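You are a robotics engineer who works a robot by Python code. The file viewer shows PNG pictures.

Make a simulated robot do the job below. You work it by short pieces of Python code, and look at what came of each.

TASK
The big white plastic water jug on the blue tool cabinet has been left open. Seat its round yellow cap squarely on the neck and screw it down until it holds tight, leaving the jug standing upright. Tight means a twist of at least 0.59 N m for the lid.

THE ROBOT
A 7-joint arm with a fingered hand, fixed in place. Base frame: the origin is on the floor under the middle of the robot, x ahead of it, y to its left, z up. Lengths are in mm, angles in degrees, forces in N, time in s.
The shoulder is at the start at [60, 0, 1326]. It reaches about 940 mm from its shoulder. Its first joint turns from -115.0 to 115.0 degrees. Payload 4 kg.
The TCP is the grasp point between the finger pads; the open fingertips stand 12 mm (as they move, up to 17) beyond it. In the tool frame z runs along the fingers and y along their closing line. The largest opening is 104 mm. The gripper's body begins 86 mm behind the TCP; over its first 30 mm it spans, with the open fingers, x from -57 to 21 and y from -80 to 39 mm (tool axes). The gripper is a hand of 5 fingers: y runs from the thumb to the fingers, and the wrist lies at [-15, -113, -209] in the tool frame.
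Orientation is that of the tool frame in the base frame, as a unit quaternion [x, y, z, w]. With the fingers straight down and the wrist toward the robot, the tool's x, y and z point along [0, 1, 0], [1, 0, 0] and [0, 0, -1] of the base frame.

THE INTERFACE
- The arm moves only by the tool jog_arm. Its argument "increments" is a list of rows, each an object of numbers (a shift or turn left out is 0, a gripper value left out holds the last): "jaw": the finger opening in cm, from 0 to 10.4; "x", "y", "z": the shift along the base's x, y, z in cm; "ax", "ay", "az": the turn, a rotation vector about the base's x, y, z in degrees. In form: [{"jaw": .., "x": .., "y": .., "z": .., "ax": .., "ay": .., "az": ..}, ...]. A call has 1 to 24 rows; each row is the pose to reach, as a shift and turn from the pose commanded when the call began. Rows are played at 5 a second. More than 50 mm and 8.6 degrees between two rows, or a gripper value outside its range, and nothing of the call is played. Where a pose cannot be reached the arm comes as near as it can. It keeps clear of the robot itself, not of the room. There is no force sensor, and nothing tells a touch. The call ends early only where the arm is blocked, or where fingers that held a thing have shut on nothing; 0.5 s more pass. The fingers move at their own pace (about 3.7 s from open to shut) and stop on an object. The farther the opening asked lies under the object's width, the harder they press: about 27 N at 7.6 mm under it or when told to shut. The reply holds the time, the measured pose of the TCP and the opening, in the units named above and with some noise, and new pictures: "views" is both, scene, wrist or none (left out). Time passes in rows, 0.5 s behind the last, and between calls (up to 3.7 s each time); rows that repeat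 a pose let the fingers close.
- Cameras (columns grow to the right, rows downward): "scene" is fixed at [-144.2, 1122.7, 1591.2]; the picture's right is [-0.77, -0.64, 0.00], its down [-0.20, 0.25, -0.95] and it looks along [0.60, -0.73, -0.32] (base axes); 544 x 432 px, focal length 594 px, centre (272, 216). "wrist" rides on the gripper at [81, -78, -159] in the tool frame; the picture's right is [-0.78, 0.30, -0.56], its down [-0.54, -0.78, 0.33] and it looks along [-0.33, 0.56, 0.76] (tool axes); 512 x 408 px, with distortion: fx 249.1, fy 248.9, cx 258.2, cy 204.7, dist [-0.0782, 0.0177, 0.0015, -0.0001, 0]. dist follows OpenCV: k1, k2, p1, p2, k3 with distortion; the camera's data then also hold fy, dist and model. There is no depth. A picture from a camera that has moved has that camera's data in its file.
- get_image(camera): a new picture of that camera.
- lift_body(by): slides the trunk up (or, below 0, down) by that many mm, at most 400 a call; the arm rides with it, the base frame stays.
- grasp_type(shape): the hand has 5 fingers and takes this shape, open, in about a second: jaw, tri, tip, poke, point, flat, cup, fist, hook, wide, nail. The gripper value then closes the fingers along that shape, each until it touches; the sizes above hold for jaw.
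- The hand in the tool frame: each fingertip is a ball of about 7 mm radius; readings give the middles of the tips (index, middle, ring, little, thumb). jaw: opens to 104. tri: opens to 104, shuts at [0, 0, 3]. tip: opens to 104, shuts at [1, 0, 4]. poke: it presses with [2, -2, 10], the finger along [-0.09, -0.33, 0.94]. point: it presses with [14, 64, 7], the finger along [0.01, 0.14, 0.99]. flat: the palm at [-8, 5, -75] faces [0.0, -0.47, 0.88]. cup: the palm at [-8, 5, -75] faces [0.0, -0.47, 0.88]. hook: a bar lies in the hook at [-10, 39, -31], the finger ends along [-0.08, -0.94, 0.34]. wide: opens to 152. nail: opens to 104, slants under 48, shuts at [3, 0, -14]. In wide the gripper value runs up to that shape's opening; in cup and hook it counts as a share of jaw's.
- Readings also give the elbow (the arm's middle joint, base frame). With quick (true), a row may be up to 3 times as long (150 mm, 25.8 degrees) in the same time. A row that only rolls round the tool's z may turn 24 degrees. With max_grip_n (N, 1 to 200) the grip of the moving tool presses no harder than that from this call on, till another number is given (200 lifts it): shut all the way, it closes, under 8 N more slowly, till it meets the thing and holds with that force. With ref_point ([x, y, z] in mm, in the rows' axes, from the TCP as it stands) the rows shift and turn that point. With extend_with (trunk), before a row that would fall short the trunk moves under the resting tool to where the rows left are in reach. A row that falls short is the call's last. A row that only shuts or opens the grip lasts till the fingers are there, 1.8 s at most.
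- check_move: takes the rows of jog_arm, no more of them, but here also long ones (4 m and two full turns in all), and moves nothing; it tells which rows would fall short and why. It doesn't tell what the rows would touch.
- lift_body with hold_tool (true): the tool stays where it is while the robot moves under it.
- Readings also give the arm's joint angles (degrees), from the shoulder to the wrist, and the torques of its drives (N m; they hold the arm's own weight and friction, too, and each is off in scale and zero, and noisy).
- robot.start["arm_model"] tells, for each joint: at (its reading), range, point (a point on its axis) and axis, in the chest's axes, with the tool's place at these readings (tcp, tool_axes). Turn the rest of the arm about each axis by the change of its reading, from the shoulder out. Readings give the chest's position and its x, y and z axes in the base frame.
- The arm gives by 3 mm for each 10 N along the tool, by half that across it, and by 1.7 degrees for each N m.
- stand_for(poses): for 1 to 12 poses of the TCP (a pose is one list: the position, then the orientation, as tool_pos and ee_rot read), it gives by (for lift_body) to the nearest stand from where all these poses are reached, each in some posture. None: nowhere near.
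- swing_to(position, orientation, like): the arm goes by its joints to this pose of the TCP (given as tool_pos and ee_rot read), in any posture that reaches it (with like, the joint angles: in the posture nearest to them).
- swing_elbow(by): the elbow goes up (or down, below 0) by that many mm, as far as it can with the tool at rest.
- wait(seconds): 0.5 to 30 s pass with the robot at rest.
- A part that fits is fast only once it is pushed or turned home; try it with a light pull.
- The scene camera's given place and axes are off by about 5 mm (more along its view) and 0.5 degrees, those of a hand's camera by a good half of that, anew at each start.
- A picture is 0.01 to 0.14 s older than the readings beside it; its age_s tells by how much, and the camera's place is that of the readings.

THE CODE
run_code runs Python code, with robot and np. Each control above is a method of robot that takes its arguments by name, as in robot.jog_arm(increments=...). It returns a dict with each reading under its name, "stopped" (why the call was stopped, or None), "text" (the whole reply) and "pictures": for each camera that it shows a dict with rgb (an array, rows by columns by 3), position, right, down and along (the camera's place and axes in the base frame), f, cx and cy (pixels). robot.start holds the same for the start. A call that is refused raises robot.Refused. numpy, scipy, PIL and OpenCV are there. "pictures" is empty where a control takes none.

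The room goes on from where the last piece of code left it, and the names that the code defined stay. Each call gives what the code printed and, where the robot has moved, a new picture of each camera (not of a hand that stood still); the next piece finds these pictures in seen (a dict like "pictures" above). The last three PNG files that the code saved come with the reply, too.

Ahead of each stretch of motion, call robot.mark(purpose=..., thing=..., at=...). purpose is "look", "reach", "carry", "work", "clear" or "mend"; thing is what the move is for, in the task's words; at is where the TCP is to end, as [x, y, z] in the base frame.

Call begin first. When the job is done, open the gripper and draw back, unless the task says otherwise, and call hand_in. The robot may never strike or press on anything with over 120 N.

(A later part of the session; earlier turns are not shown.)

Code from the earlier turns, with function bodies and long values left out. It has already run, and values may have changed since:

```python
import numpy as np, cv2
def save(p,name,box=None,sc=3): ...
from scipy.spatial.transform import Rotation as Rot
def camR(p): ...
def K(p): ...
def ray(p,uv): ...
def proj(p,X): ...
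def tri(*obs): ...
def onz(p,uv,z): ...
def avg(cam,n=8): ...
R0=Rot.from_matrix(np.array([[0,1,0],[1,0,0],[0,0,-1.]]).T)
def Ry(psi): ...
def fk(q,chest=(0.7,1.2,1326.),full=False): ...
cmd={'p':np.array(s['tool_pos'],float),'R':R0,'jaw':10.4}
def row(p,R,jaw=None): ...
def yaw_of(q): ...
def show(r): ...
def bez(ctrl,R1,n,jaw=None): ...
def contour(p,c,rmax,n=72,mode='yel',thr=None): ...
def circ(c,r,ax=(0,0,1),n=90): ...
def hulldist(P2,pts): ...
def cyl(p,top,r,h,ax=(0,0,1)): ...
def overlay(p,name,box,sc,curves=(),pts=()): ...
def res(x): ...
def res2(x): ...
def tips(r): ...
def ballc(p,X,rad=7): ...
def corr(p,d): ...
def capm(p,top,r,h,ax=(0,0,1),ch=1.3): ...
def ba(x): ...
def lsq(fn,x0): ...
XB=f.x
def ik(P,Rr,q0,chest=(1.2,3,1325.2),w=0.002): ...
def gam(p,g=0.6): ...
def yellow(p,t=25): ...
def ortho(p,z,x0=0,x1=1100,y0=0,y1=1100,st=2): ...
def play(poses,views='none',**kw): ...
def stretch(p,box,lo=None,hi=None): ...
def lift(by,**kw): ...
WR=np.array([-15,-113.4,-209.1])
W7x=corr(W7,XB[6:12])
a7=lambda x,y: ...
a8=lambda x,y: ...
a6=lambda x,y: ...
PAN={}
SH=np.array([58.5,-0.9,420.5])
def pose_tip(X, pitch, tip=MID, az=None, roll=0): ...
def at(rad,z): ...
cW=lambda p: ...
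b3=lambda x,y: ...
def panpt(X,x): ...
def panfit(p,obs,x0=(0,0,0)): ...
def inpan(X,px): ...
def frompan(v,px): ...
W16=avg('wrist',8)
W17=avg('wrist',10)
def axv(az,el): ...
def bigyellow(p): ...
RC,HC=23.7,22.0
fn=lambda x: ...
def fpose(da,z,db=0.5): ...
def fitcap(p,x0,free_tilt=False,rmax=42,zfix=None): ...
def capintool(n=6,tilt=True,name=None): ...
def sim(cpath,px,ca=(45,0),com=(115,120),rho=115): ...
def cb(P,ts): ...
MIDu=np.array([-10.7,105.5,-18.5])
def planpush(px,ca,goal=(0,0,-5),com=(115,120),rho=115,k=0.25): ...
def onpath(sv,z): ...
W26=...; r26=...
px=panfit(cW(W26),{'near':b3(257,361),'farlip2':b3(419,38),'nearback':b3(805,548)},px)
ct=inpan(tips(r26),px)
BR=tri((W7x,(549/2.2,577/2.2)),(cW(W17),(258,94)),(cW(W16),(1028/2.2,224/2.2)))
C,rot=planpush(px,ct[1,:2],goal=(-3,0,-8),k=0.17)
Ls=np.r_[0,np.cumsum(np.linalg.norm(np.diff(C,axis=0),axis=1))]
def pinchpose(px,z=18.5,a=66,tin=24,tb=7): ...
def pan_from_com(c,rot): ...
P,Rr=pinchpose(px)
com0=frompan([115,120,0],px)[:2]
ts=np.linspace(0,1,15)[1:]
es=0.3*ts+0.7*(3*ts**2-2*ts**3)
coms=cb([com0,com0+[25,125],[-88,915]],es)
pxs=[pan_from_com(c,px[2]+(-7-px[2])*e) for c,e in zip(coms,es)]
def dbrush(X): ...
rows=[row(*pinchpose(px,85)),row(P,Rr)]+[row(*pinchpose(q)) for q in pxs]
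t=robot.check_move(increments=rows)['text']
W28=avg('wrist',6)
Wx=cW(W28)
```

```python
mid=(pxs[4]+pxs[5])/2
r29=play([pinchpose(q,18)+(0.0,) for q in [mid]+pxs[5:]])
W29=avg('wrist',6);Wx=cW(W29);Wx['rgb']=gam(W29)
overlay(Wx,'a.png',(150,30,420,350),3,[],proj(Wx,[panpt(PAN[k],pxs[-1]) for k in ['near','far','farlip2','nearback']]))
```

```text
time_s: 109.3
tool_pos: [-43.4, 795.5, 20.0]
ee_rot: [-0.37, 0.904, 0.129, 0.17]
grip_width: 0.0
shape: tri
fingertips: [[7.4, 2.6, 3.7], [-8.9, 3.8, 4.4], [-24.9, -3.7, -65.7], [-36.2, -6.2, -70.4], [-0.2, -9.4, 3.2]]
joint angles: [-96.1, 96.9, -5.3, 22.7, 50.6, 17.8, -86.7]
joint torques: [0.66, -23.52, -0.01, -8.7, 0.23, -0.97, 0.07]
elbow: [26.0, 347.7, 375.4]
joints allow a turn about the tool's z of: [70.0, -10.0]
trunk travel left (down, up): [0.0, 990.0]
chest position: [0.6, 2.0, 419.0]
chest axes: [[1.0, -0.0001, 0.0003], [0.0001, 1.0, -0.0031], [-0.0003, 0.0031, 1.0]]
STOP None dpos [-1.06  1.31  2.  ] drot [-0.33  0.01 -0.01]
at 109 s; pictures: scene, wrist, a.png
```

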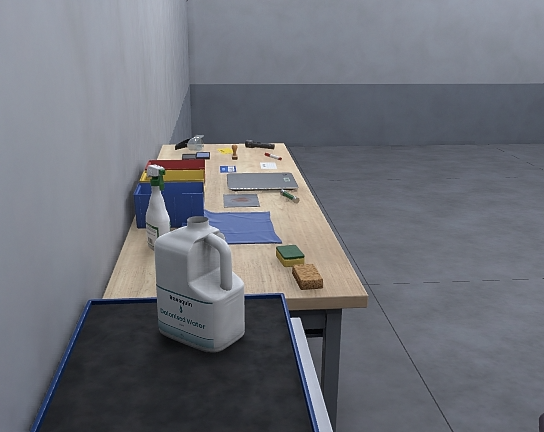

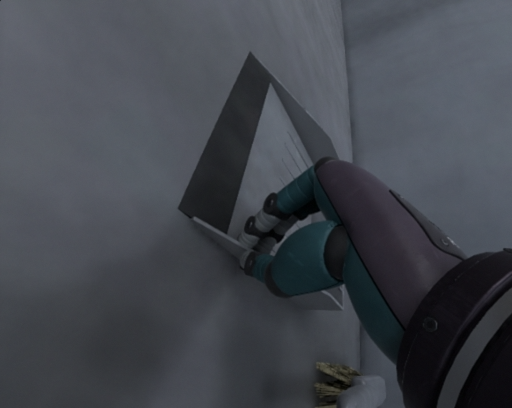

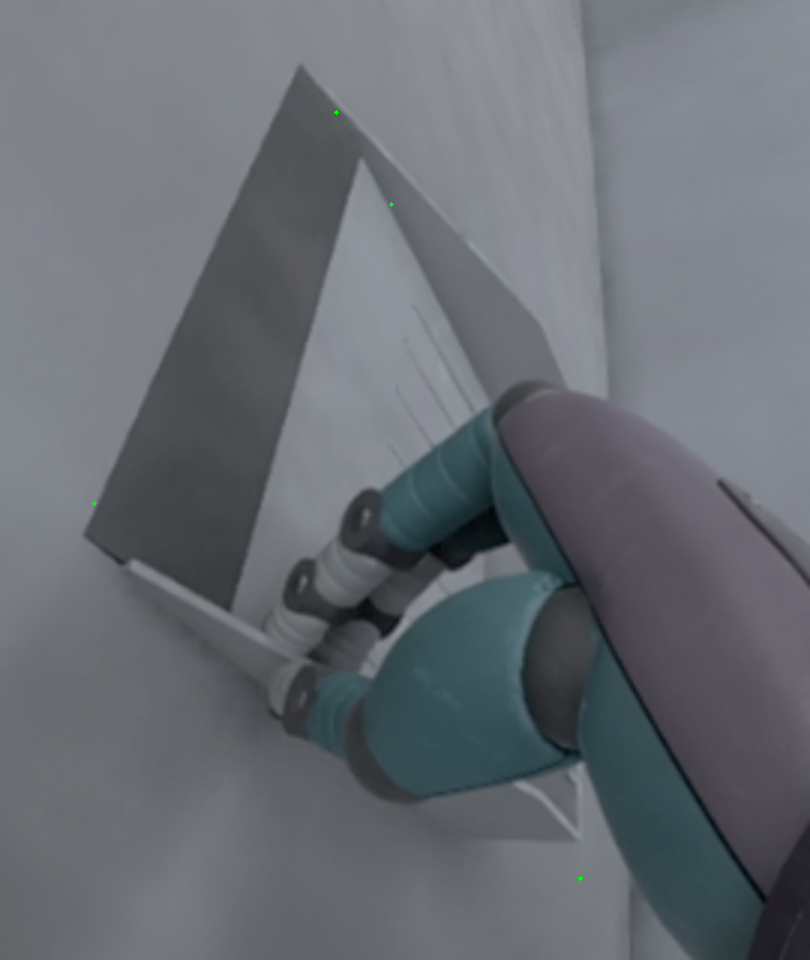

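```python
c3=lambda x,y:(150+x/3,30+y/3)
px=panfit(cW(W29),{'near':c3(83,537),'far':c3(301,63),'farlip2':c3(360,157),'nearback':c3(582,841)},pxs[-1])
print('COM',frompan([115,120,0],px),'goal',frompan([115,120,0],[0,0,0]))
P,Rr=pose_tip(frompan([38,13,85],px),40,tip=MIDu,roll=10,az=97)
ps=[(cmd['p'],cmd['R'],2.6)]+bez([cmd['p']+[0,-3,55],P+[0,30,20],P],Rr,8,jaw=6)
t=robot.check_move(increments=[row(*p) for p in ps])['text'];print(t,P)
if t.startswith('every'):
    robot.mark(purpose='mend',thing='dustpan',at=[float(v) for v in P])
    r=play(ps);r30=robot.grasp_type(shape='flat');show(r30)
    W30=avg('wrist',6);save(gam(W30),'a.png',(150,0,512,280),3)
```

```text
pan [   5.87 -106.41   -0.54] [-0.79  0.4   0.16 -0.19  1.56  0.41 -0.03 -0.91]
COM [-99.54 908.55   0.  ] goal [-106.98 1014.8     0.  ]
every row is in reach
fingertips at the last pose, as now bent (base frame): [[-91.0, 679.0, 65.0], [-74.0, 680.0, 63.0], [-50.0, 671.0, 130.0], [-37.0, 669.0, 133.0], [-83.0, 667.0, 65.0]] [-81.52 675.19  66.99]
Traceback (most recent call last):
  File "code53", line 10, in <module>
    r=play(ps);r30=robot.grasp_type(shape='flat');show(r30)
  File "code16", line 4, in play
    r=robot.jog_arm(increments=rows,views=views,**kw) if views!='none' else robot.jog_arm(increments=rows,**kw)
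                                                                            ~~~~~~~~~~~~~^^^^^^^^^^^^^^^^^^^^^^
Refused: row 5 steps farther than a row can; nothing moved
at 109 s; pictures: scene, wrist
```

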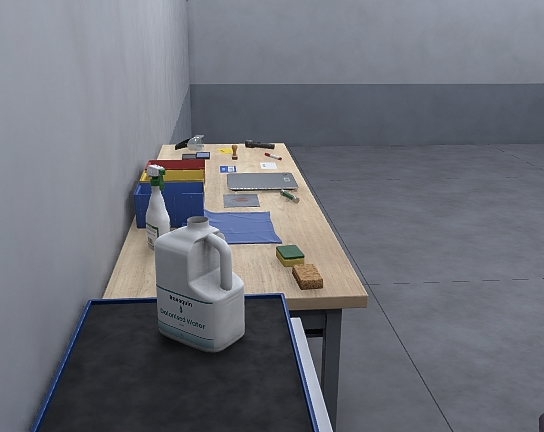

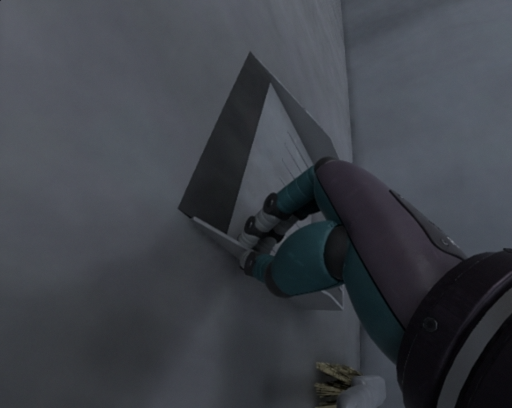

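```python
cmd['jaw']=2.6
ps=[(cmd['p'],cmd['R'],2.6)]+bez([cmd['p']+[0,-3,55],P+[0,30,20],P],Rr,11,jaw=6.6)
r=play(ps);r30=robot.grasp_type(shape='flat');show(r30)
W30=avg('wrist',6);save(gam(W30),'a.png',(150,0,512,280),3)
```

```text
time_s: 114.0
tool_pos: [-80.8, 676.8, 68.7]
ee_rot: [0.002, 0.998, 0.004, -0.061]
grip_width: 65.6
shape: tri
fingertips: [[9.0, 39.8, 3.7], [-9.0, 40.4, 3.7], [-25.3, -7.4, -55.2], [-36.4, -9.4, -61.8], [-0.4, -41.4, 2.5]]
joint angles: [-103.4, 71.6, -5.6, 65.8, 29.5, 5.2, -12.4]
joint torques: [0.13, -22.12, -0.47, -5.97, -0.12, -1.0, -0.02]
elbow: [-17.3, 321.8, 530.1]
joints allow a turn about the tool's z of: [0.0, -80.0]
trunk travel left (down, up): [0.0, 990.0]
chest position: [-0.9, 0.7, 419.1]
chest axes: [[1.0, 0.0, 0.0005], [0.0, 1.0, -0.0029], [-0.0005, 0.0029, 1.0]]
STOP None dpos [0.72 1.61 1.71] drot [-0.08 -0.1  -0.07]
time_s: 114.9
tool_pos: [-80.4, 676.6, 68.8]
ee_rot: [0.001, 0.998, 0.004, -0.061]
grip_width: 95.8
shape: flat
fingertips: [[12.2, 94.6, -22.1], [-10.7, 104.0, -16.7], [-32.7, 92.5, -17.9], [-56.4, 68.1, -28.4], [45.9, 55.1, -46.2]]
joint angles: [-103.3, 71.5, -5.5, 65.9, 29.5, 5.1, -12.5]
joint torques: [0.14, -22.32, -0.75, -5.73, -0.09, -1.02, 0.03]
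elbow: [-17.3, 321.8, 530.1]
trunk travel left (down, up): [0.0, 990.0]
chest position: [-0.9, 0.7, 419.2]
chest axes: [[1.0, 0.0, 0.0005], [0.0, 1.0, -0.0029], [-0.0005, 0.0029, 1.0]]
STOP None dpos [1.12 1.41 1.81] drot [-0.08 -0.1   0.04]
at 115 s; pictures: scene, wrist, a.png
```

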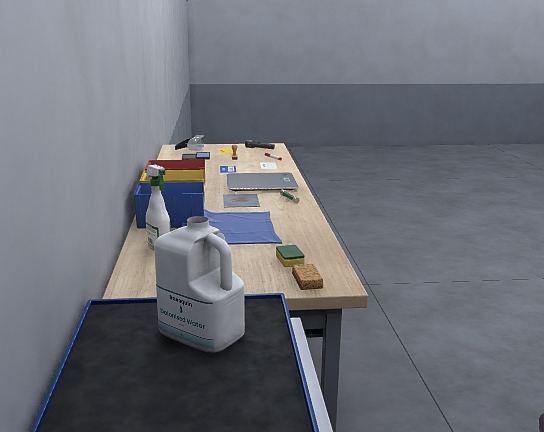

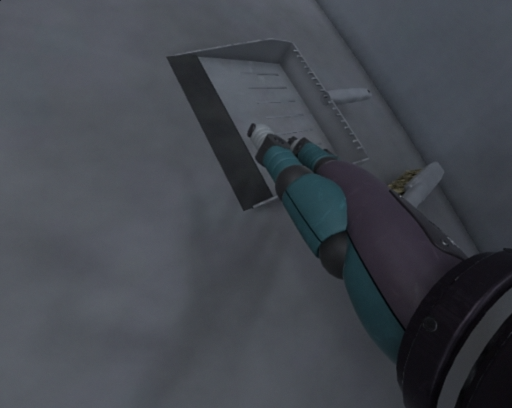

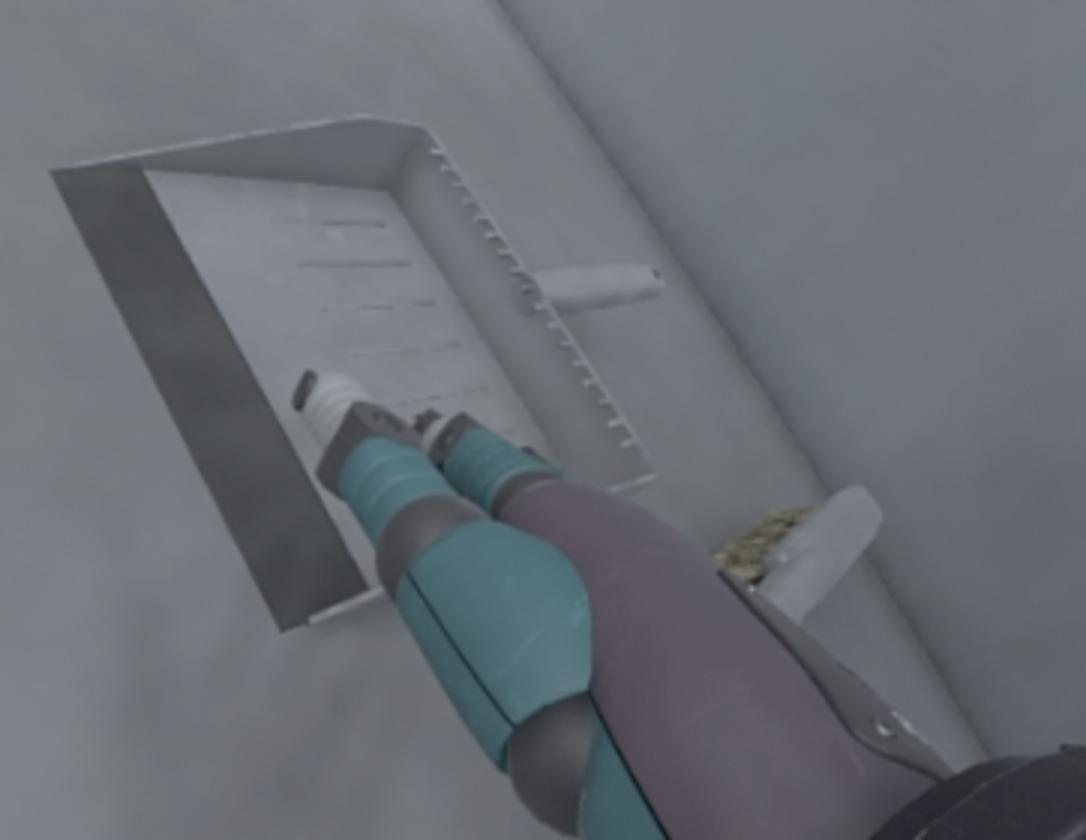

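```python
px=panfit(cW(W30),{'near':b3(281,632),'far':b3(49,171),'farlip2':b3(144,170),'nearback':b3(656,477)},px)
H=frompan([31,11,0],px);dv=axv(102,0)
ps=[pose_tip(H+[0,0,z],pt,tip=MIDu,roll=ro,az=97) for z,pt,ro in [(74,38,9),(55,34,8),(34,30,7),(18,28,6),(10,27,6)]]
kmax=max(k for k in range(130) if np.linalg.norm((H+dv*k-SH)[:2])<892);print(kmax)
ps+=[pose_tip(H+[0,0,9]+dv*k*kmax,27,tip=MIDu,roll=6,az=97+2*k) for k in [.04,.12,.23,.36,.5,.63,.75,.85,.93,.98,1]]
t=robot.check_move(increments=[row(*p) for p in ps])['text'];print(t)
if t.startswith('every'):
    robot.mark(purpose='mend',thing='dustpan',at=[float(v) for v in ps[-1][0]])
    r31=play(ps);print(tips(r31))
    W31=avg('wrist',8);Wx=cW(W31);Wx['rgb']=gam(W31)
    overlay(Wx,'a.png',(150,0,512,280),3,[],proj(Wx,[PAN[k] for k in ['near','far','farlip2','nearback','hole']]))
```

```text
pan [   3.5  -104.84   -0.44] [-0.57  0.49 -0.24 -0.27  0.56  0.34  0.74 -0.96]
104
every row is in reach
fingertips at the last pose, as now bent (base frame): [[-118.0, 864.0, 13.0], [-96.0, 877.0, 8.0], [-75.0, 867.0, 4.0], [-48.0, 844.0, 7.0], [-146.0, 817.0, 30.0]]
time_s: 118.7
tool_pos: [-102.1, 780.2, -31.5]
ee_rot: [-0.041, 0.99, 0.124, -0.047]
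grip_width: 95.8
shape: flat
fingertips: [[11.4, 96.0, -25.4], [-11.2, 105.9, -19.0], [-34.3, 97.9, -25.5], [-55.2, 75.9, -37.7], [40.5, 56.9, -47.9]]
joint angles: [-103.2, 104.7, -14.1, 18.6, 25.7, 5.5, -4.0]
joint torques: [-1.03, -21.95, -0.71, -7.15, -0.03, -0.72, 0.06]
elbow: [-19.3, 329.1, 331.3]
joints allow a turn about the tool's z of: [0.0, 0.0]
trunk travel left (down, up): [0.0, 990.0]
chest position: [-0.9, 0.6, 419.1]
chest axes: [[1.0, 0.0, 0.0005], [0.0, 1.0, -0.0027], [-0.0005, 0.0027, 1.0]]
STOP None dpos [-1.82  1.95  1.63] drot [ 0.66 -0.14 -0.22]
[[-117.47  865.72   17.91]
 [ -96.39  878.93   12.33]
 [ -72.24  871.78   14.69]
 [ -48.72  849.52   19.23]
 [-141.3   819.81   32.27]]
at 119 s; pictures: scene, wrist, a.png
```

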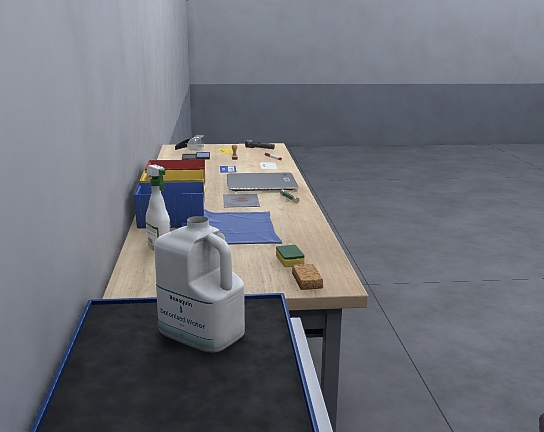

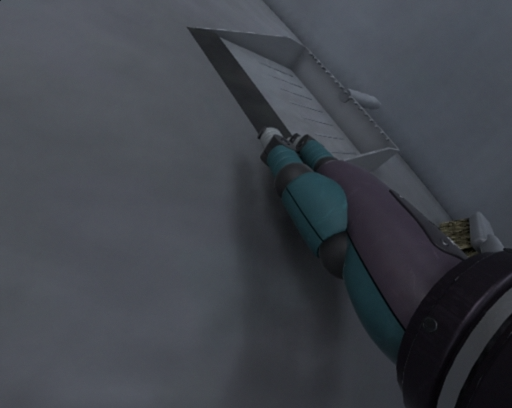

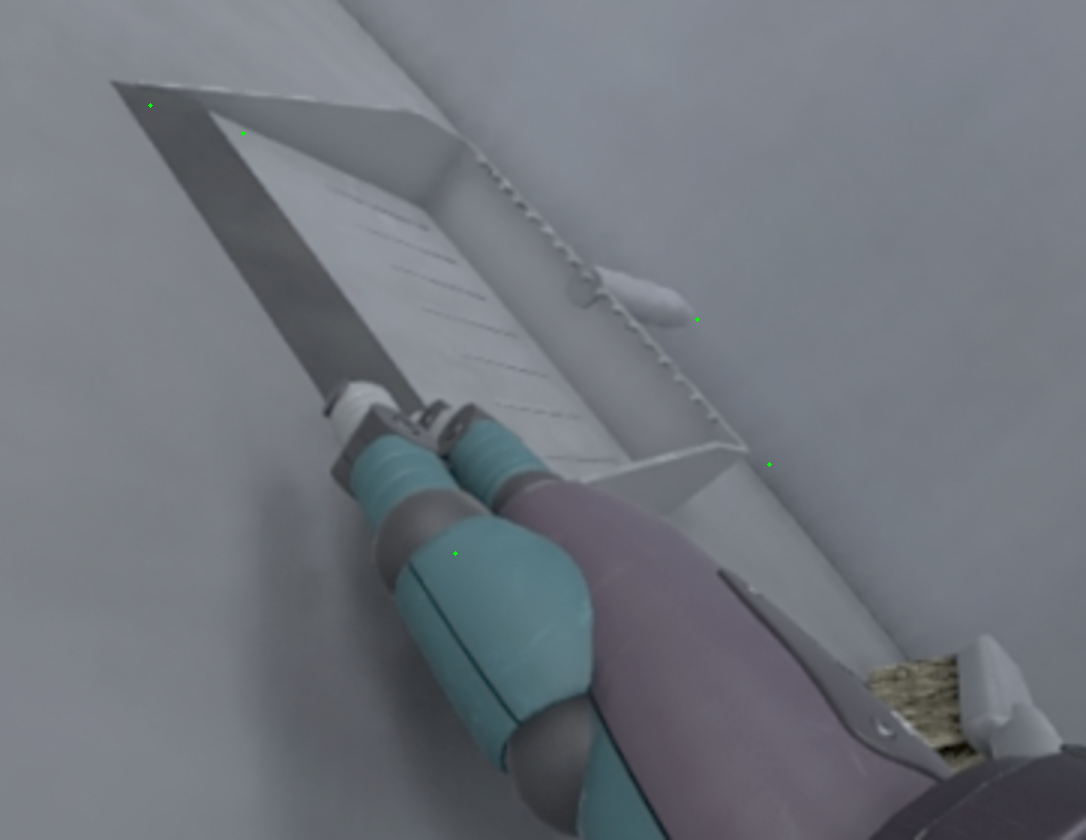

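```python
px=panfit(cW(W31),{'far':b3(110,80),'farlip2':b3(208,111),'nearback':b3(750,450)},[0,0,0])
P=np.array([29,485,80.])
ps=bez([cmd['p']+[3,-12,60],[-30,600,110],P],Ry(85),15)
t=robot.check_move(increments=[row(*p) for p in ps])['text'];print(t)
if t.startswith('every'):
    robot.mark(purpose='mend',thing='yellow cap',at=[29,485,14.5])
    r=play(ps);r32=robot.grasp_type(shape='tri');show(r32)
    W32=avg('wrist',8);x,m,c=fitcap(W32,[28,486,22])
    Wx=cW(W32);Wx['rgb']=gam(W32)
    overlay(Wx,'a.png',(100,0,400,330),3,[m],proj(Wx,[PAN[k] for k in ['near','nearback']]+[BR[0]]))
```

```text
pan [-17.83  -7.13  -0.24] [-0.06  0.19  0.1  -0.15 -0.21  0.12]
every row is in reach
fingertips at the last pose, as now bent (base frame): [[24.0, 583.0, 106.0], [48.0, 591.0, 100.0], [70.0, 581.0, 106.0], [89.0, 557.0, 118.0], [-7.0, 546.0, 129.0]]
time_s: 122.2
tool_pos: [27.5, 486.1, 80.8]
ee_rot: [0.041, 0.999, 0.002, -0.003]
grip_width: 95.8
shape: flat
fingertips: [[11.4, 96.0, -25.4], [-11.2, 103.3, -15.9], [-32.1, 98.3, -24.2], [-55.2, 75.9, -37.7], [40.5, 56.9, -47.9]]
joint angles: [-91.8, 53.6, 2.5, 111.5, 16.1, -23.0, -9.5]
joint torques: [0.16, -16.68, 0.28, -2.98, -0.24, -1.07, 0.09]
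elbow: [51.1, 280.6, 627.8]
joints allow a turn about the tool's z of: [10.0, -220.0]
trunk travel left (down, up): [0.0, 990.0]
chest position: [-0.7, 0.5, 419.1]
chest axes: [[1.0, 0.0, 0.0001], [0.0, 1.0, -0.0023], [-0.0001, 0.0023, 1.0]]
STOP None dpos [-1.5  1.1  0.8] drot [0.24 0.33 0.3 ]
time_s: 123.1
tool_pos: [27.4, 486.0, 81.2]
ee_rot: [0.041, 0.999, 0.001, -0.003]
grip_width: 98.0
shape: tri
fingertips: [[8.9, 60.9, 1.0], [-9.6, 59.7, 3.1], [-25.2, -6.8, -51.7], [-38.1, -8.4, -57.3], [8.0, -53.8, 2.6]]
joint angles: [-91.9, 53.5, 2.5, 111.5, 16.1, -22.9, -9.5]
joint torques: [-0.23, -16.66, 0.32, -2.65, -0.15, -0.89, 0.04]
elbow: [53.0, 280.9, 629.2]
trunk travel left (down, up): [0.0, 990.0]
chest position: [-0.7, 0.5, 419.1]
chest axes: [[1.0, 0.0, 0.0001], [0.0, 1.0, -0.0023], [-0.0001, 0.0023, 1.0]]
STOP None dpos [-1.6  1.   1.2] drot [0.13 0.34 0.3 ]
cap [ 28.86 485.38  20.06] [0.17 0.15 0.42] 116 0.13
at 123 s; pictures: scene, wrist, a.png
```

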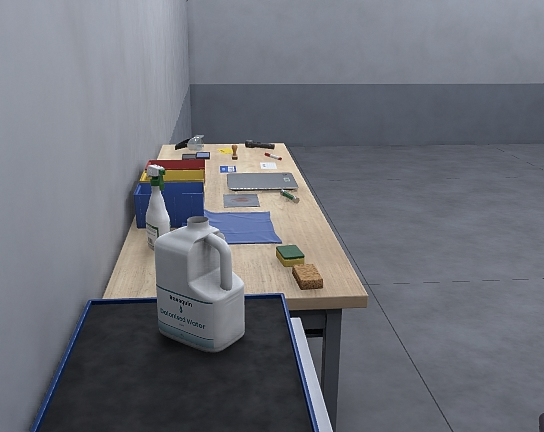

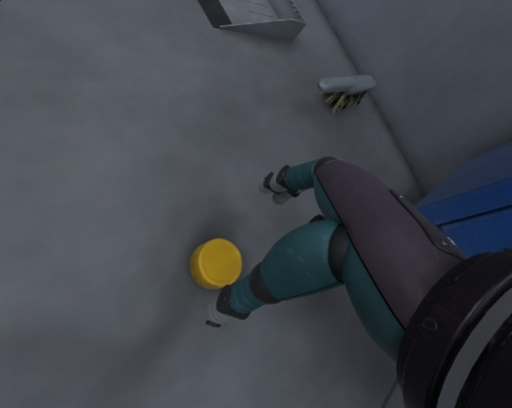

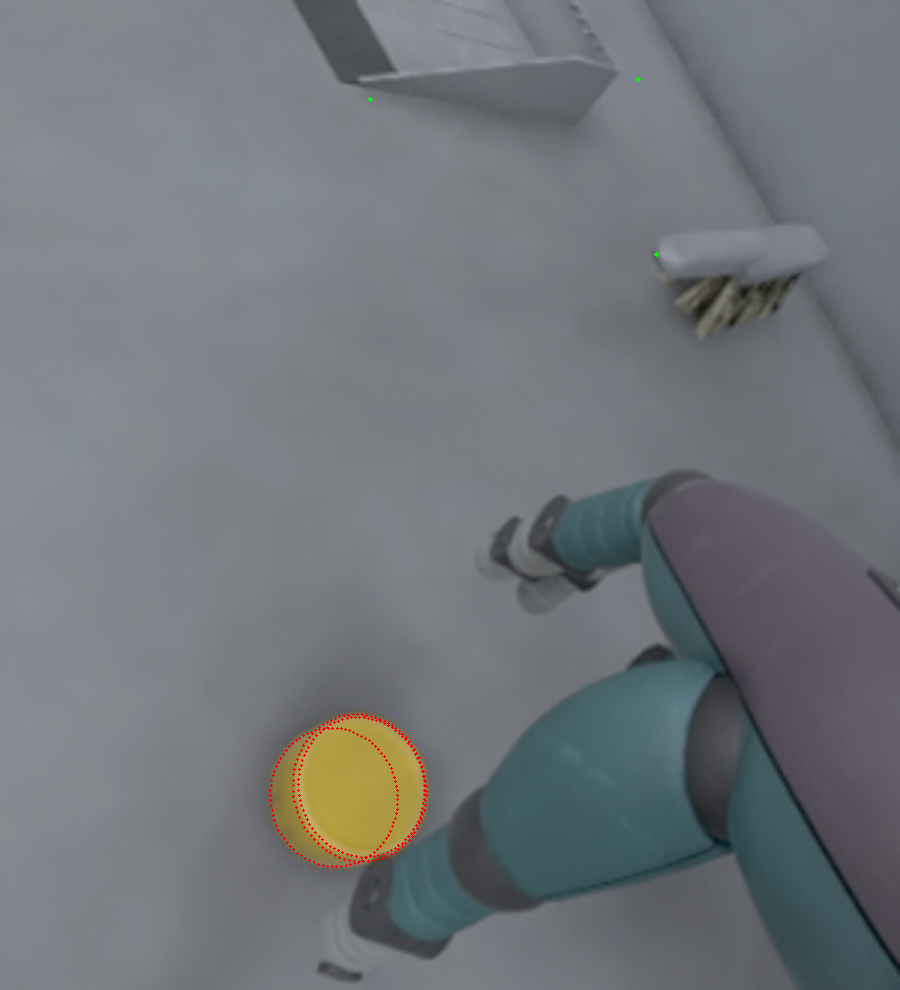

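```python
P=np.array([29.8,484.3,14.3]);cmd['jaw']=8.0
robot.mark(purpose='reach',thing='yellow cap',at=[28.5,485,14.5])
r33=play(bez([P],Ry(85),7,jaw=6.2))
x=capintool(tilt=False)
if np.hypot(x[0],x[1])<2.5:
    r34=play([(cmd['p'],cmd['R'],0.0)],max_grip_n=4)
    x=capintool(tilt=False);x=capintool(name='a.png')
```

```text
time_s: 125.1
tool_pos: [28.5, 486.2, 13.5]
ee_rot: [0.042, 0.999, 0.001, -0.003]
grip_width: 63.8
shape: tri
fingertips: [[8.2, 37.3, 4.1], [-9.5, 38.3, 3.7], [-24.4, -6.8, -54.7], [-36.1, -7.6, -62.4], [0.6, -39.3, 2.8]]
joint angles: [-90.2, 64.7, 3.9, 106.3, 13.7, -29.0, -8.7]
joint torques: [-0.69, -16.91, 0.39, -1.98, -0.19, -0.99, 0.04]
elbow: [59.3, 315.2, 568.2]
joints allow a turn about the tool's z of: [20.0, -210.0]
trunk travel left (down, up): [0.0, 990.0]
chest position: [-0.7, 0.5, 419.1]
chest axes: [[1.0, 0.0, 0.0001], [0.0, 1.0, -0.0025], [-0.0001, 0.0025, 1.0]]
STOP None dpos [-1.3  1.9 -0.8] drot [0.13 0.34 0.19]
cap [0.95 1.35 6.01] [0.14 0.13 0.28] 98 0.22
time_s: 126.7
tool_pos: [28.3, 486.1, 13.5]
ee_rot: [0.041, 0.999, 0.001, -0.003]
grip_width: 40.7
shape: tri
fingertips: [[8.9, 25.7, 4.6], [-8.0, 26.5, 4.3], [-25.3, -7.4, -59.9], [-36.4, -7.5, -64.8], [-0.3, -31.5, 3.1]]
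joint angles: [-90.2, 64.7, 3.9, 106.3, 13.7, -29.0, -8.7]
joint torques: [-0.52, -17.07, 0.21, -2.03, -0.17, -0.87, 0.12]
elbow: [59.3, 315.2, 568.2]
joints allow a turn about the tool's z of: [20.0, -210.0]
trunk travel left (down, up): [0.0, 990.0]
chest position: [-0.7, 0.5, 419.1]
chest axes: [[1.0, 0.0, 0.0001], [0.0, 1.0, -0.0024], [-0.0001, 0.0024, 1.0]]
STOP None dpos [-1.5  1.8 -0.8] drot [0.13 0.34 0.3 ]
cap [-1.63  2.06  6.35] [0.16 0.13 0.29] 92 0.24
cap [-1.93  2.23  5.54 -2.94  1.62] [0.23 0.23 0.41 1.3  1.02] 93 0.21
at 127 s; pictures: scene, wrist, a.png
```

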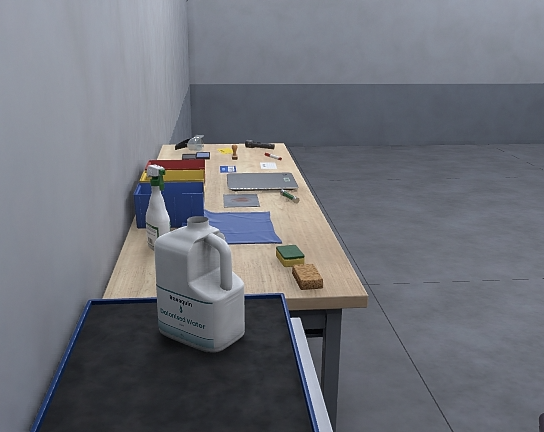

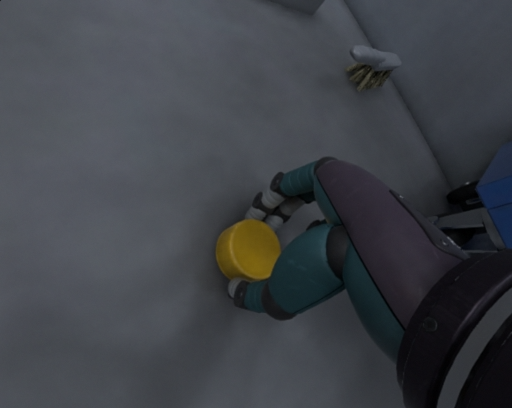

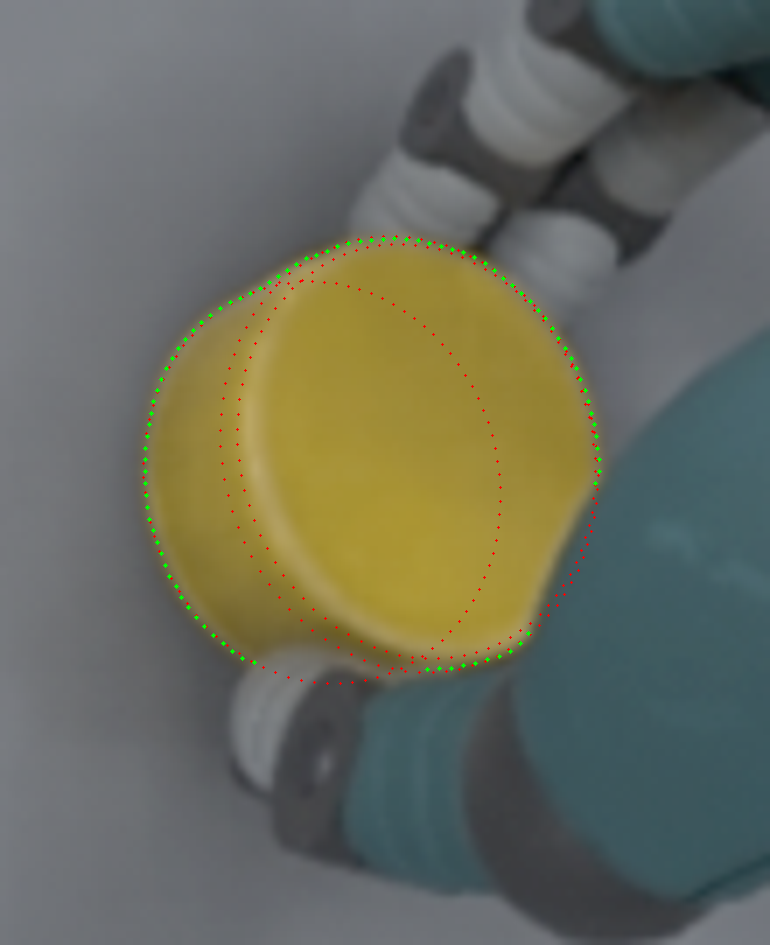

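```python
x=capintool(tilt=False)
robot.mark(purpose='carry',thing='yellow cap',at=[675.5,353,1228])
r35=play(bez([cmd['p']+[0,0,100],[10,530,300]],Ry(85),13))
x=capintool(tilt=False);x=capintool()
```

```text
cap [-1.63  2.03  6.32] [0.16 0.13 0.3 ] 91 0.24
time_s: 130.5
tool_pos: [9.0, 531.1, 301.5]
ee_rot: [0.044, 0.999, 0.0, -0.002]
grip_width: 42.1
shape: tri
fingertips: [[7.8, 25.5, 3.7], [-8.3, 24.7, 4.1], [-25.0, -5.8, -61.8], [-36.5, -7.4, -66.1], [1.2, -32.0, 4.0]]
joint angles: [-72.4, 28.3, 30.0, 104.7, 120.3, -22.7, -119.2]
joint torques: [0.22, -12.9, 2.32, -7.29, -0.29, 0.34, 0.03]
elbow: [111.3, 157.4, 727.0]
joints allow a turn about the tool's z of: [330.0, -40.0]
trunk travel left (down, up): [0.0, 990.0]
chest position: [-0.7, 0.4, 419.4]
chest axes: [[1.0, 0.0, 0.0], [0.0, 1.0, -0.0021], [0.0, 0.0021, 1.0]]
STOP None dpos [-1.   1.1  1.5] drot [ 0.01  0.23 -0.04]
cap [-2.37  2.24  7.31] [0.15 0.13 0.29] 90 0.25
cap [-2.78  2.18  6.02 -4.64  1.06] [0.23 0.26 0.36 1.17 1.08] 96 0.18
at 130 s; pictures: scene, wrist
```

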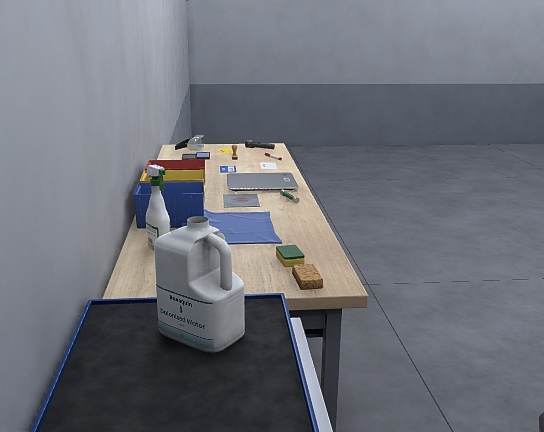

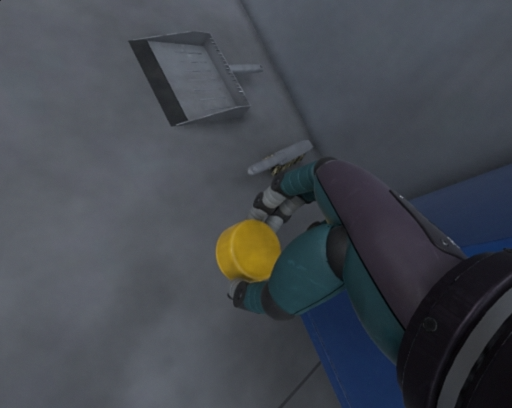

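```python
W35=avg('wrist',6)
px=panfit(cW(W35),{'far':(129,40.5),'near':(170.5,126.5),'nearback':(250.5,106.5)},px)
for by in [400,400,160]:
    r=lift(by)
    if r['stopped']:break
    x=capintool(tilt=False)
r36=r
ps=bez([[330,560,1340],[675.5,353,1320]],Ry(70),18)
ext=[([675.5,353,1230],Ry(a)) for a in [75,50,20,-10,-40]]
print(robot.check_move(increments=[row(*p) for p in ps+ext])['text'])
```

```text
pan [-20.82  -6.62  -1.16] [ 0.05  0.11 -0.1   0.01  0.05 -0.12]
time_s: 135.9
tool_pos: [10.0, 531.4, 700.0]
ee_rot: [0.044, 0.999, 0.0, -0.003]
grip_width: 41.7
shape: tri
fingertips: [[8.7, 26.3, 4.1], [-8.3, 24.7, 4.1], [-26.0, -5.4, -61.3], [-36.5, -7.4, -66.1], [1.8, -32.0, 2.8]]
joint angles: [-72.8, 28.3, 29.4, 104.8, 120.3, -22.4, -119.1]
joint torques: [-0.64, -13.09, 2.03, -6.87, -0.41, 0.41, 0.09]
elbow: [107.6, 159.6, 1129.4]
trunk travel left (down, up): [-400.0, 590.0]
chest position: [-0.2, 2.4, 821.2]
chest axes: [[1.0, 0.0, 0.0], [0.0, 1.0, -0.0021], [0.0, 0.0021, 1.0]]
STOP None dpos [0.  1.4 0. ] drot [ 0.01  0.34 -0.04]
cap [-2.41  3.12  7.68] [0.15 0.13 0.29] 89 0.23
time_s: 141.2
tool_pos: [9.1, 532.5, 1099.0]
ee_rot: [0.044, 0.999, 0.0, -0.002]
grip_width: 40.9
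shape: tri
fingertips: [[8.7, 26.3, 4.1], [-8.3, 24.7, 4.1], [-26.0, -5.4, -61.3], [-36.5, -7.4, -66.1], [0.9, -32.3, 2.7]]
joint angles: [-72.8, 28.2, 29.3, 105.0, 120.4, -22.3, -119.2]
joint torques: [-0.09, -13.88, 2.18, -6.27, -0.36, 0.4, 0.08]
elbow: [109.4, 157.7, 1528.3]
trunk travel left (down, up): [-800.0, 190.0]
chest position: [-0.7, 2.7, 1221.2]
chest axes: [[1.0, 0.0, 0.0], [0.0, 1.0, -0.0021], [0.0, 0.0021, 1.0]]
STOP None dpos [-0.9  2.5 -1. ] drot [ 0.01  0.23 -0.04]
cap [-2.6   2.71  7.48] [0.16 0.13 0.3 ] 82 0.28
time_s: 143.7
tool_pos: [9.5, 531.3, 1260.7]
ee_rot: [0.044, 0.999, 0.0, -0.002]
grip_width: 40.9
shape: tri
fingertips: [[8.7, 26.3, 4.1], [-8.3, 24.7, 4.1], [-26.0, -5.4, -61.3], [-36.5, -7.4, -66.1], [0.9, -32.3, 2.7]]
joint angles: [-72.8, 28.1, 29.3, 104.9, 120.7, -22.3, -119.5]
joint torques: [-0.22, -13.54, 2.27, -6.72, -0.27, 0.27, -0.03]
elbow: [107.7, 155.7, 1689.5]
trunk travel left (down, up): [-960.0, 30.0]
chest position: [-0.6, 2.7, 1379.5]
chest axes: [[1.0, 0.0, -0.0001], [0.0, 1.0, -0.0021], [0.0001, 0.0021, 1.0]]
STOP None dpos [-0.5  1.3  0.7] drot [ 0.01  0.23 -0.04]
cap [-2.55  2.69  7.38] [0.16 0.13 0.31] 82 0.27
would fall short: row 12, 13, 14, 15, 16, 17, 18, 19, 20 (row 12: joint 7 at its end (1 is at the shoulder); short by 34.0 mm and 1.0 degrees; another posture of the arm reaches the last pose; with extend_with the robot looks for a place from which the rows are in reach)
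fingertips at the last pose, as now bent (base frame): [[700.0, 344.0, 1227.0], [689.0, 331.0, 1227.0], [655.0, 337.0, 1293.0], [646.0, 330.0, 1298.0], [651.0, 375.0, 1228.0]]
at 144 s; pictures: scene, wrist
```

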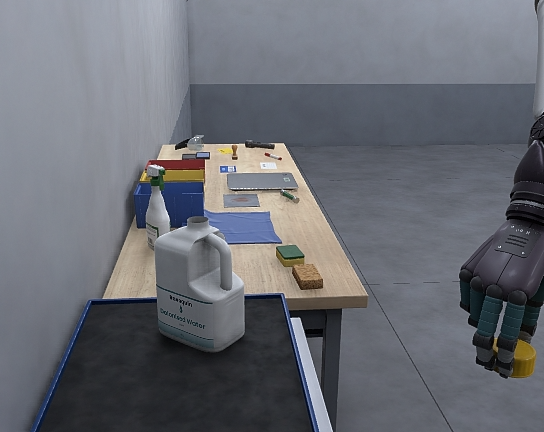

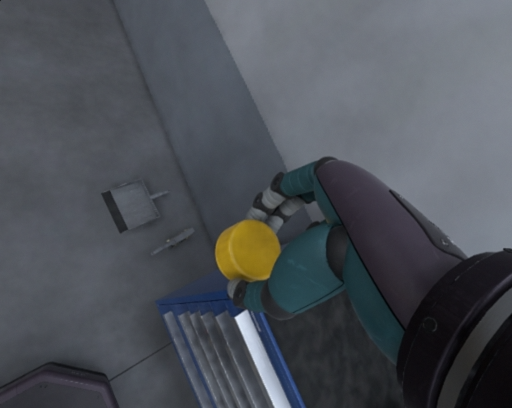

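```python
q0=np.array(r36['joint angles']);ch=(0,2.5,1379.5)
HOV=np.array([660,358,1325.])
q1=ik(HOV,Ry(70),np.array([-18,55,35,45,-50,60,-5.]),ch);print(q1)
for t in np.linspace(0,1,11):
    P,Rm=fk(q0+(q1-q0)*t,ch);print(P.round(),'tilt',np.degrees(np.arccos(-Rm[2,2])).round())
S36=avg('scene',8);save(gam(S36),'a.png',(460,320,544,390),12)
```

```text
[ -2.56  63.73  60.93  45.74 -31.7   58.03 -34.47]
[   9.  531. 1262.] tilt 0.0
[  37.  597. 1296.] tilt 11.0
[  71.  646. 1331.] tilt 21.0
[ 114.  676. 1362.] tilt 27.0
[ 166.  688. 1385.] tilt 31.0
[ 230.  683. 1397.] tilt 32.0
[ 305.  661. 1397.] tilt 30.0
[ 390.  620. 1387.] tilt 25.0
[ 483.  558. 1370.] tilt 18.0
[ 576.  471. 1348.] tilt 9.0
code60:6: RuntimeWarning: invalid value encountered in arccos
  P,Rm=fk(q0+(q1-q0)*t,ch);print(P.round(),'tilt',np.degrees(np.arccos(-Rm[2,2])).round())
[ 660.  358. 1325.] tilt nan
at 144 s; pictures: a.png
```

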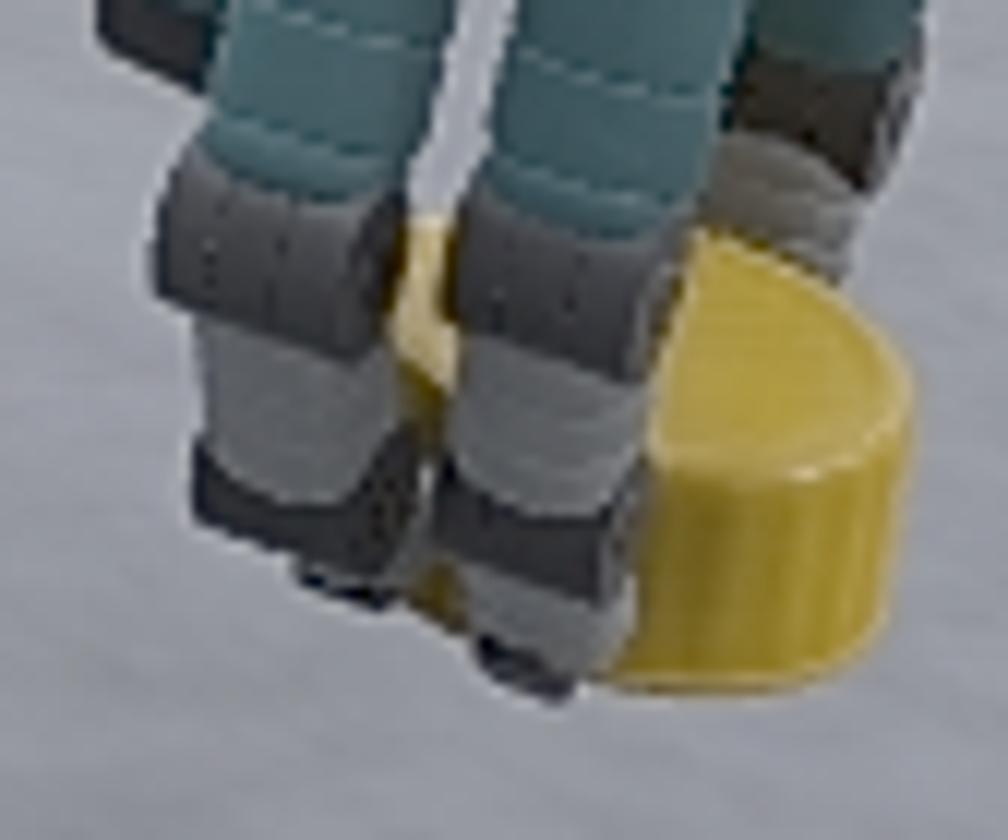

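```python
robot.mark(purpose='carry',thing='yellow cap',at=[675.5,353,1228])
HOV=np.array([672,355,1325.])
q1=ik(HOV,Ry(70),np.array([-18,55,35,45,-50,60,-5.]),ch)
try:
    r37=robot.swing_to(position=[float(v) for v in HOV],orientation=[float(v) for v in Ry(70).as_quat()],like=[float(v) for v in q1])
    cmd['p']=HOV.copy();cmd['R']=Ry(70);show(r37)
    x=capintool(tilt=False);x=capintool()
except robot.Refused as e: print('refused',e)
```

```text
refused it found no way there; nothing moved
at 144 s; pictures: scene, wrist
```

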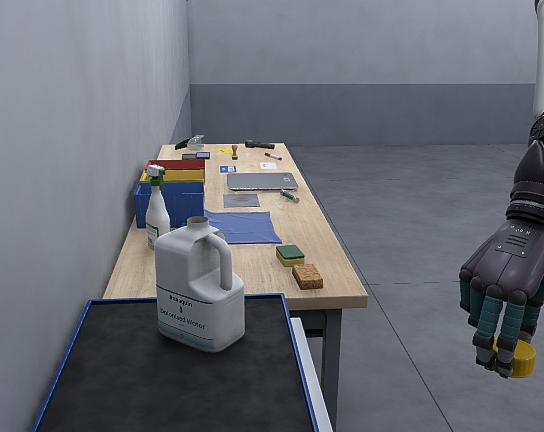

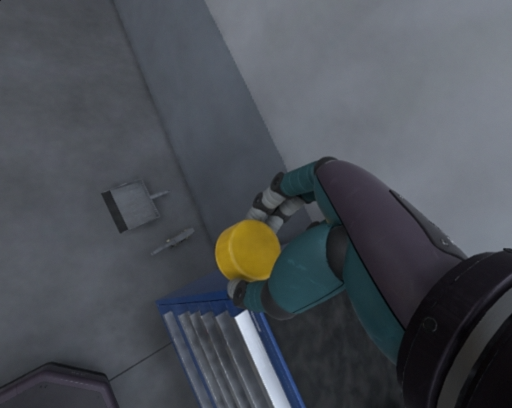

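```python
MIDP=np.array([420,440,1290.])
q1=ik(MIDP,Ry(68),np.array([-25,40,35,85,-45,35,10.]),ch);print(q1)
Ps=np.array([fk(q0+(q1-q0)*t,ch)[0] for t in np.linspace(0,1,11)]);d=Ps[-1]-Ps[0];d/=np.linalg.norm(d)
print(np.linalg.norm(np.cross(Ps-Ps[0],d),axis=1),Ps[:,2])
try:
    r37=robot.swing_to(position=[float(v) for v in MIDP],orientation=[float(v) for v in Ry(68).as_quat()],like=[float(v) for v in q1])
    cmd['p']=MIDP.copy();cmd['R']=Ry(68);show(r37)
    x=capintool(tilt=False);x=capintool()
    ps=bez([[560,400,1335],[675.5,353,1320]],Ry(70),12)
    ext=[([675.5,353,1230],Ry(a)) for a in [80,50,20,-10,-40]]
    print(robot.check_move(increments=[row(*p) for p in ps+ext])['text'])
except robot.Refused as e: print('refused',e)
```

```text
[ -8.61  39.42  51.75  92.96 -34.9   27.44   2.03]
[  0.    43.4   76.77  99.26 110.67 111.48 102.75  85.94  62.57  33.79   0.  ] [1261.69 1279.29 1296.27 1310.11 1319.01 1322.11 1319.65 1312.87 1303.86 1295.28 1290.  ]
refused it found no way there; nothing moved
at 144 s; pictures: scene, wrist
```

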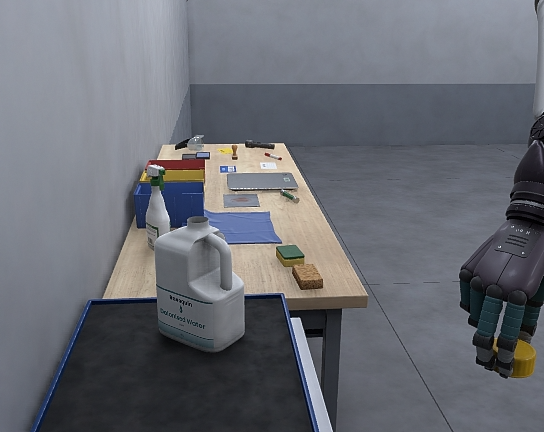

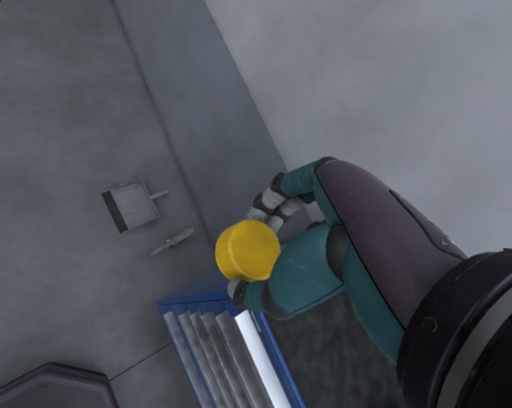

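```python
def carry(zdip,psim,rad,n=19,pb=0):
    P=[cmd['p'],[60+rad*np.cos(1.35),rad*np.sin(1.35),zdip],[60+rad*np.cos(1.0),rad*np.sin(1.0),zdip],[470,430,1370],[675.5,353,1320]]
    ts=np.linspace(0,1,n+1)[1:];es=0.45*ts+0.55*(3*ts**2-2*ts**3)
    ys=cb([[85,0],[psim,pb],[psim,pb],[75,0],[70,0]],es)
    return [(p,Rot.from_rotvec(axv(y[0]-90,0)*np.radians(y[1]))*Ry(y[0])) for p,y in zip(cb(P,es),ys)]
ext=[([675.5,353,1230],Ry(a)) for a in [80,40,0,-40]]
for rad in [540,620]:
  for zd in [1200,1120,1040,960]:
    out=[]
    for pm in [70,85,100,115,130]:
        ps=carry(zd,pm,rad);t=robot.check_move(increments=[row(*p) for p in ps+ext])['text']
        out.append('ok' if t.startswith('every') else t[18:24])
    print(rad,zd,min(p[0][2] for p in ps).round(),out)
```

```text
540 1200 1227.0 ['row 14', 'row 13', 'row 10', 'row 8,', 'row 6,']
540 1120 1175.0 ['ok', 'row 13', 'row 11', 'row 8,', 'row 6,']
540 1040 1120.0 ['ok', 'ok', 'ok', 'row 8,', 'row 7,']
540 960 1064.0 ['ok', 'ok', 'ok', 'ok', 'ok']
620 1200 1227.0 ['row 14', 'row 12', 'row 10', 'row 7,', 'row 6,']
620 1120 1175.0 ['row 14', 'row 13', 'row 10', 'row 7,', 'row 6,']
620 1040 1120.0 ['ok', 'ok', 'row 10', 'row 8,', 'row 6,']
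620 960 1064.0 ['ok', 'ok', 'ok', 'row 7,', 'row 6,']
at 144 s; pictures: scene, wrist
```

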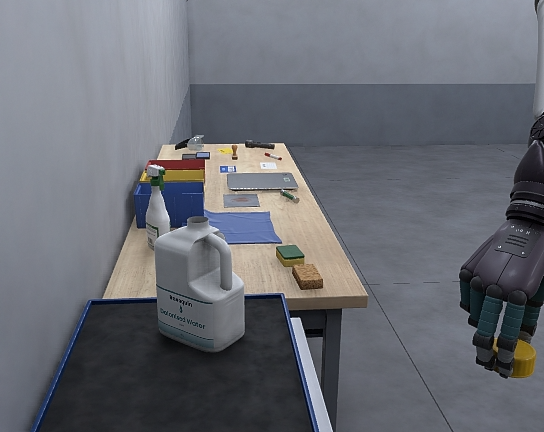

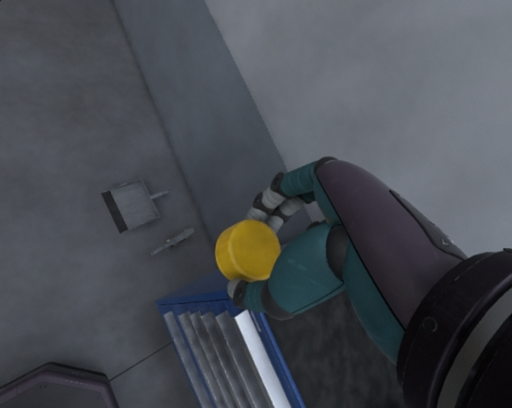

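```python
full=carry(1020,82,540,n=400)
PP=np.array([cmd['p']]+[p[0] for p in full]);LL=np.r_[0,np.cumsum(np.linalg.norm(np.diff(PP,axis=0),axis=1))][1:]
v=np.minimum(np.minimum(np.arange(1,25)/3.5,np.arange(24,0,-1)/4.5),1);sv=np.cumsum(v)/v.sum()*LL[-1]
ps=[full[min(399,np.searchsorted(LL,k))] for k in sv]
print(LL[-1],np.diff(sv).max());print([p[0].round().tolist() for p in ps])
t=robot.check_move(increments=[row(*p) for p in ps])['text'];print(t)
if t.startswith('every') and np.diff(sv).max()<48:
    robot.mark(purpose='carry',thing='yellow cap',at=[675.5,353,1228])
    r37=play(ps)
    S37=avg('scene',8);W37=avg('wrist',8)
    xc=capintool(tilt=False);x=capintool()
    Sx=corr(S37,XB[:6]);Wx=cW(W37)
    def capworld(r,xc): return np.array(r['tool_pos'])+(Rot.from_quat(r['ee_rot'])*R0.inv()).apply(xc[:3])
    overlay(Sx,'a.png',(160,135,240,240),10,[proj(Sx,circ(XB[17:20],XB[20])),capm(Sx,capworld(r37,xc),RC,HC)])
    overlay(Wx,'b.png',(160,185,305,320),7,[proj(Wx,circ(XB[17:20],XB[20]))])
```

```text
812.3822649911638 38.80218551512007
[[16.0, 530.0, 1251.0], [30.0, 529.0, 1233.0], [51.0, 528.0, 1207.0], [78.0, 525.0, 1178.0], [106.0, 521.0, 1153.0], [138.0, 515.0, 1131.0], [172.0, 508.0, 1115.0], [210.0, 500.0, 1106.0], [247.0, 490.0, 1107.0], [283.0, 480.0, 1115.0], [319.0, 470.0, 1131.0], [351.0, 461.0, 1150.0], [380.0, 452.0, 1171.0], [410.0, 443.0, 1195.0], [439.0, 433.0, 1219.0], [470.0, 424.0, 1244.0], [498.0, 415.0, 1266.0], [529.0, 404.0, 1287.0], [562.0, 393.0, 1306.0], [596.0, 382.0, 1318.0], [628.0, 371.0, 1324.0], [652.0, 362.0, 1324.0], [668.0, 356.0, 1322.0], [676.0, 353.0, 1320.0]]
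every row is in reach
fingertips at the last pose, as now bent (base frame): [[675.0, 381.0, 1317.0], [691.0, 374.0, 1317.0], [697.0, 340.0, 1383.0], [706.0, 334.0, 1388.0], [663.0, 324.0, 1318.0]]
time_s: 150.0
tool_pos: [676.1, 352.7, 1319.9]
ee_rot: [0.171, 0.985, 0.002, 0.001]
grip_width: 40.5
shape: tri
fingertips: [[8.7, 26.3, 4.1], [-8.3, 24.7, 4.1], [-26.0, -5.4, -61.3], [-36.5, -7.4, -66.1], [0.9, -32.3, 2.7]]
joint angles: [-20.7, 55.2, 3.6, 42.9, 28.3, 58.6, -58.2]
joint torques: [0.04, -22.06, 1.47, -8.58, 0.58, -0.54, -0.02]
elbow: [327.6, 102.3, 1579.1]
joints allow a turn about the tool's z of: [120.0, -20.0]
trunk travel left (down, up): [-960.0, 30.0]
chest position: [3.3, 1.8, 1379.9]
chest axes: [[1.0, 0.0, -0.0021], [0.0, 1.0, -0.0016], [0.0021, 0.0016, 1.0]]
STOP None dpos [ 0.6 -0.3 -0.1] drot [ 0.21 -0.15  0.3 ]
cap [-2.09  2.42  6.68] [0.14 0.13 0.28] 92 0.27
cap [-2.54  2.21  5.51 -4.43  0.44] [0.22 0.24 0.37 1.15 1.03] 97 0.17
at 150 s; pictures: scene, wrist, a.png, b.png
```

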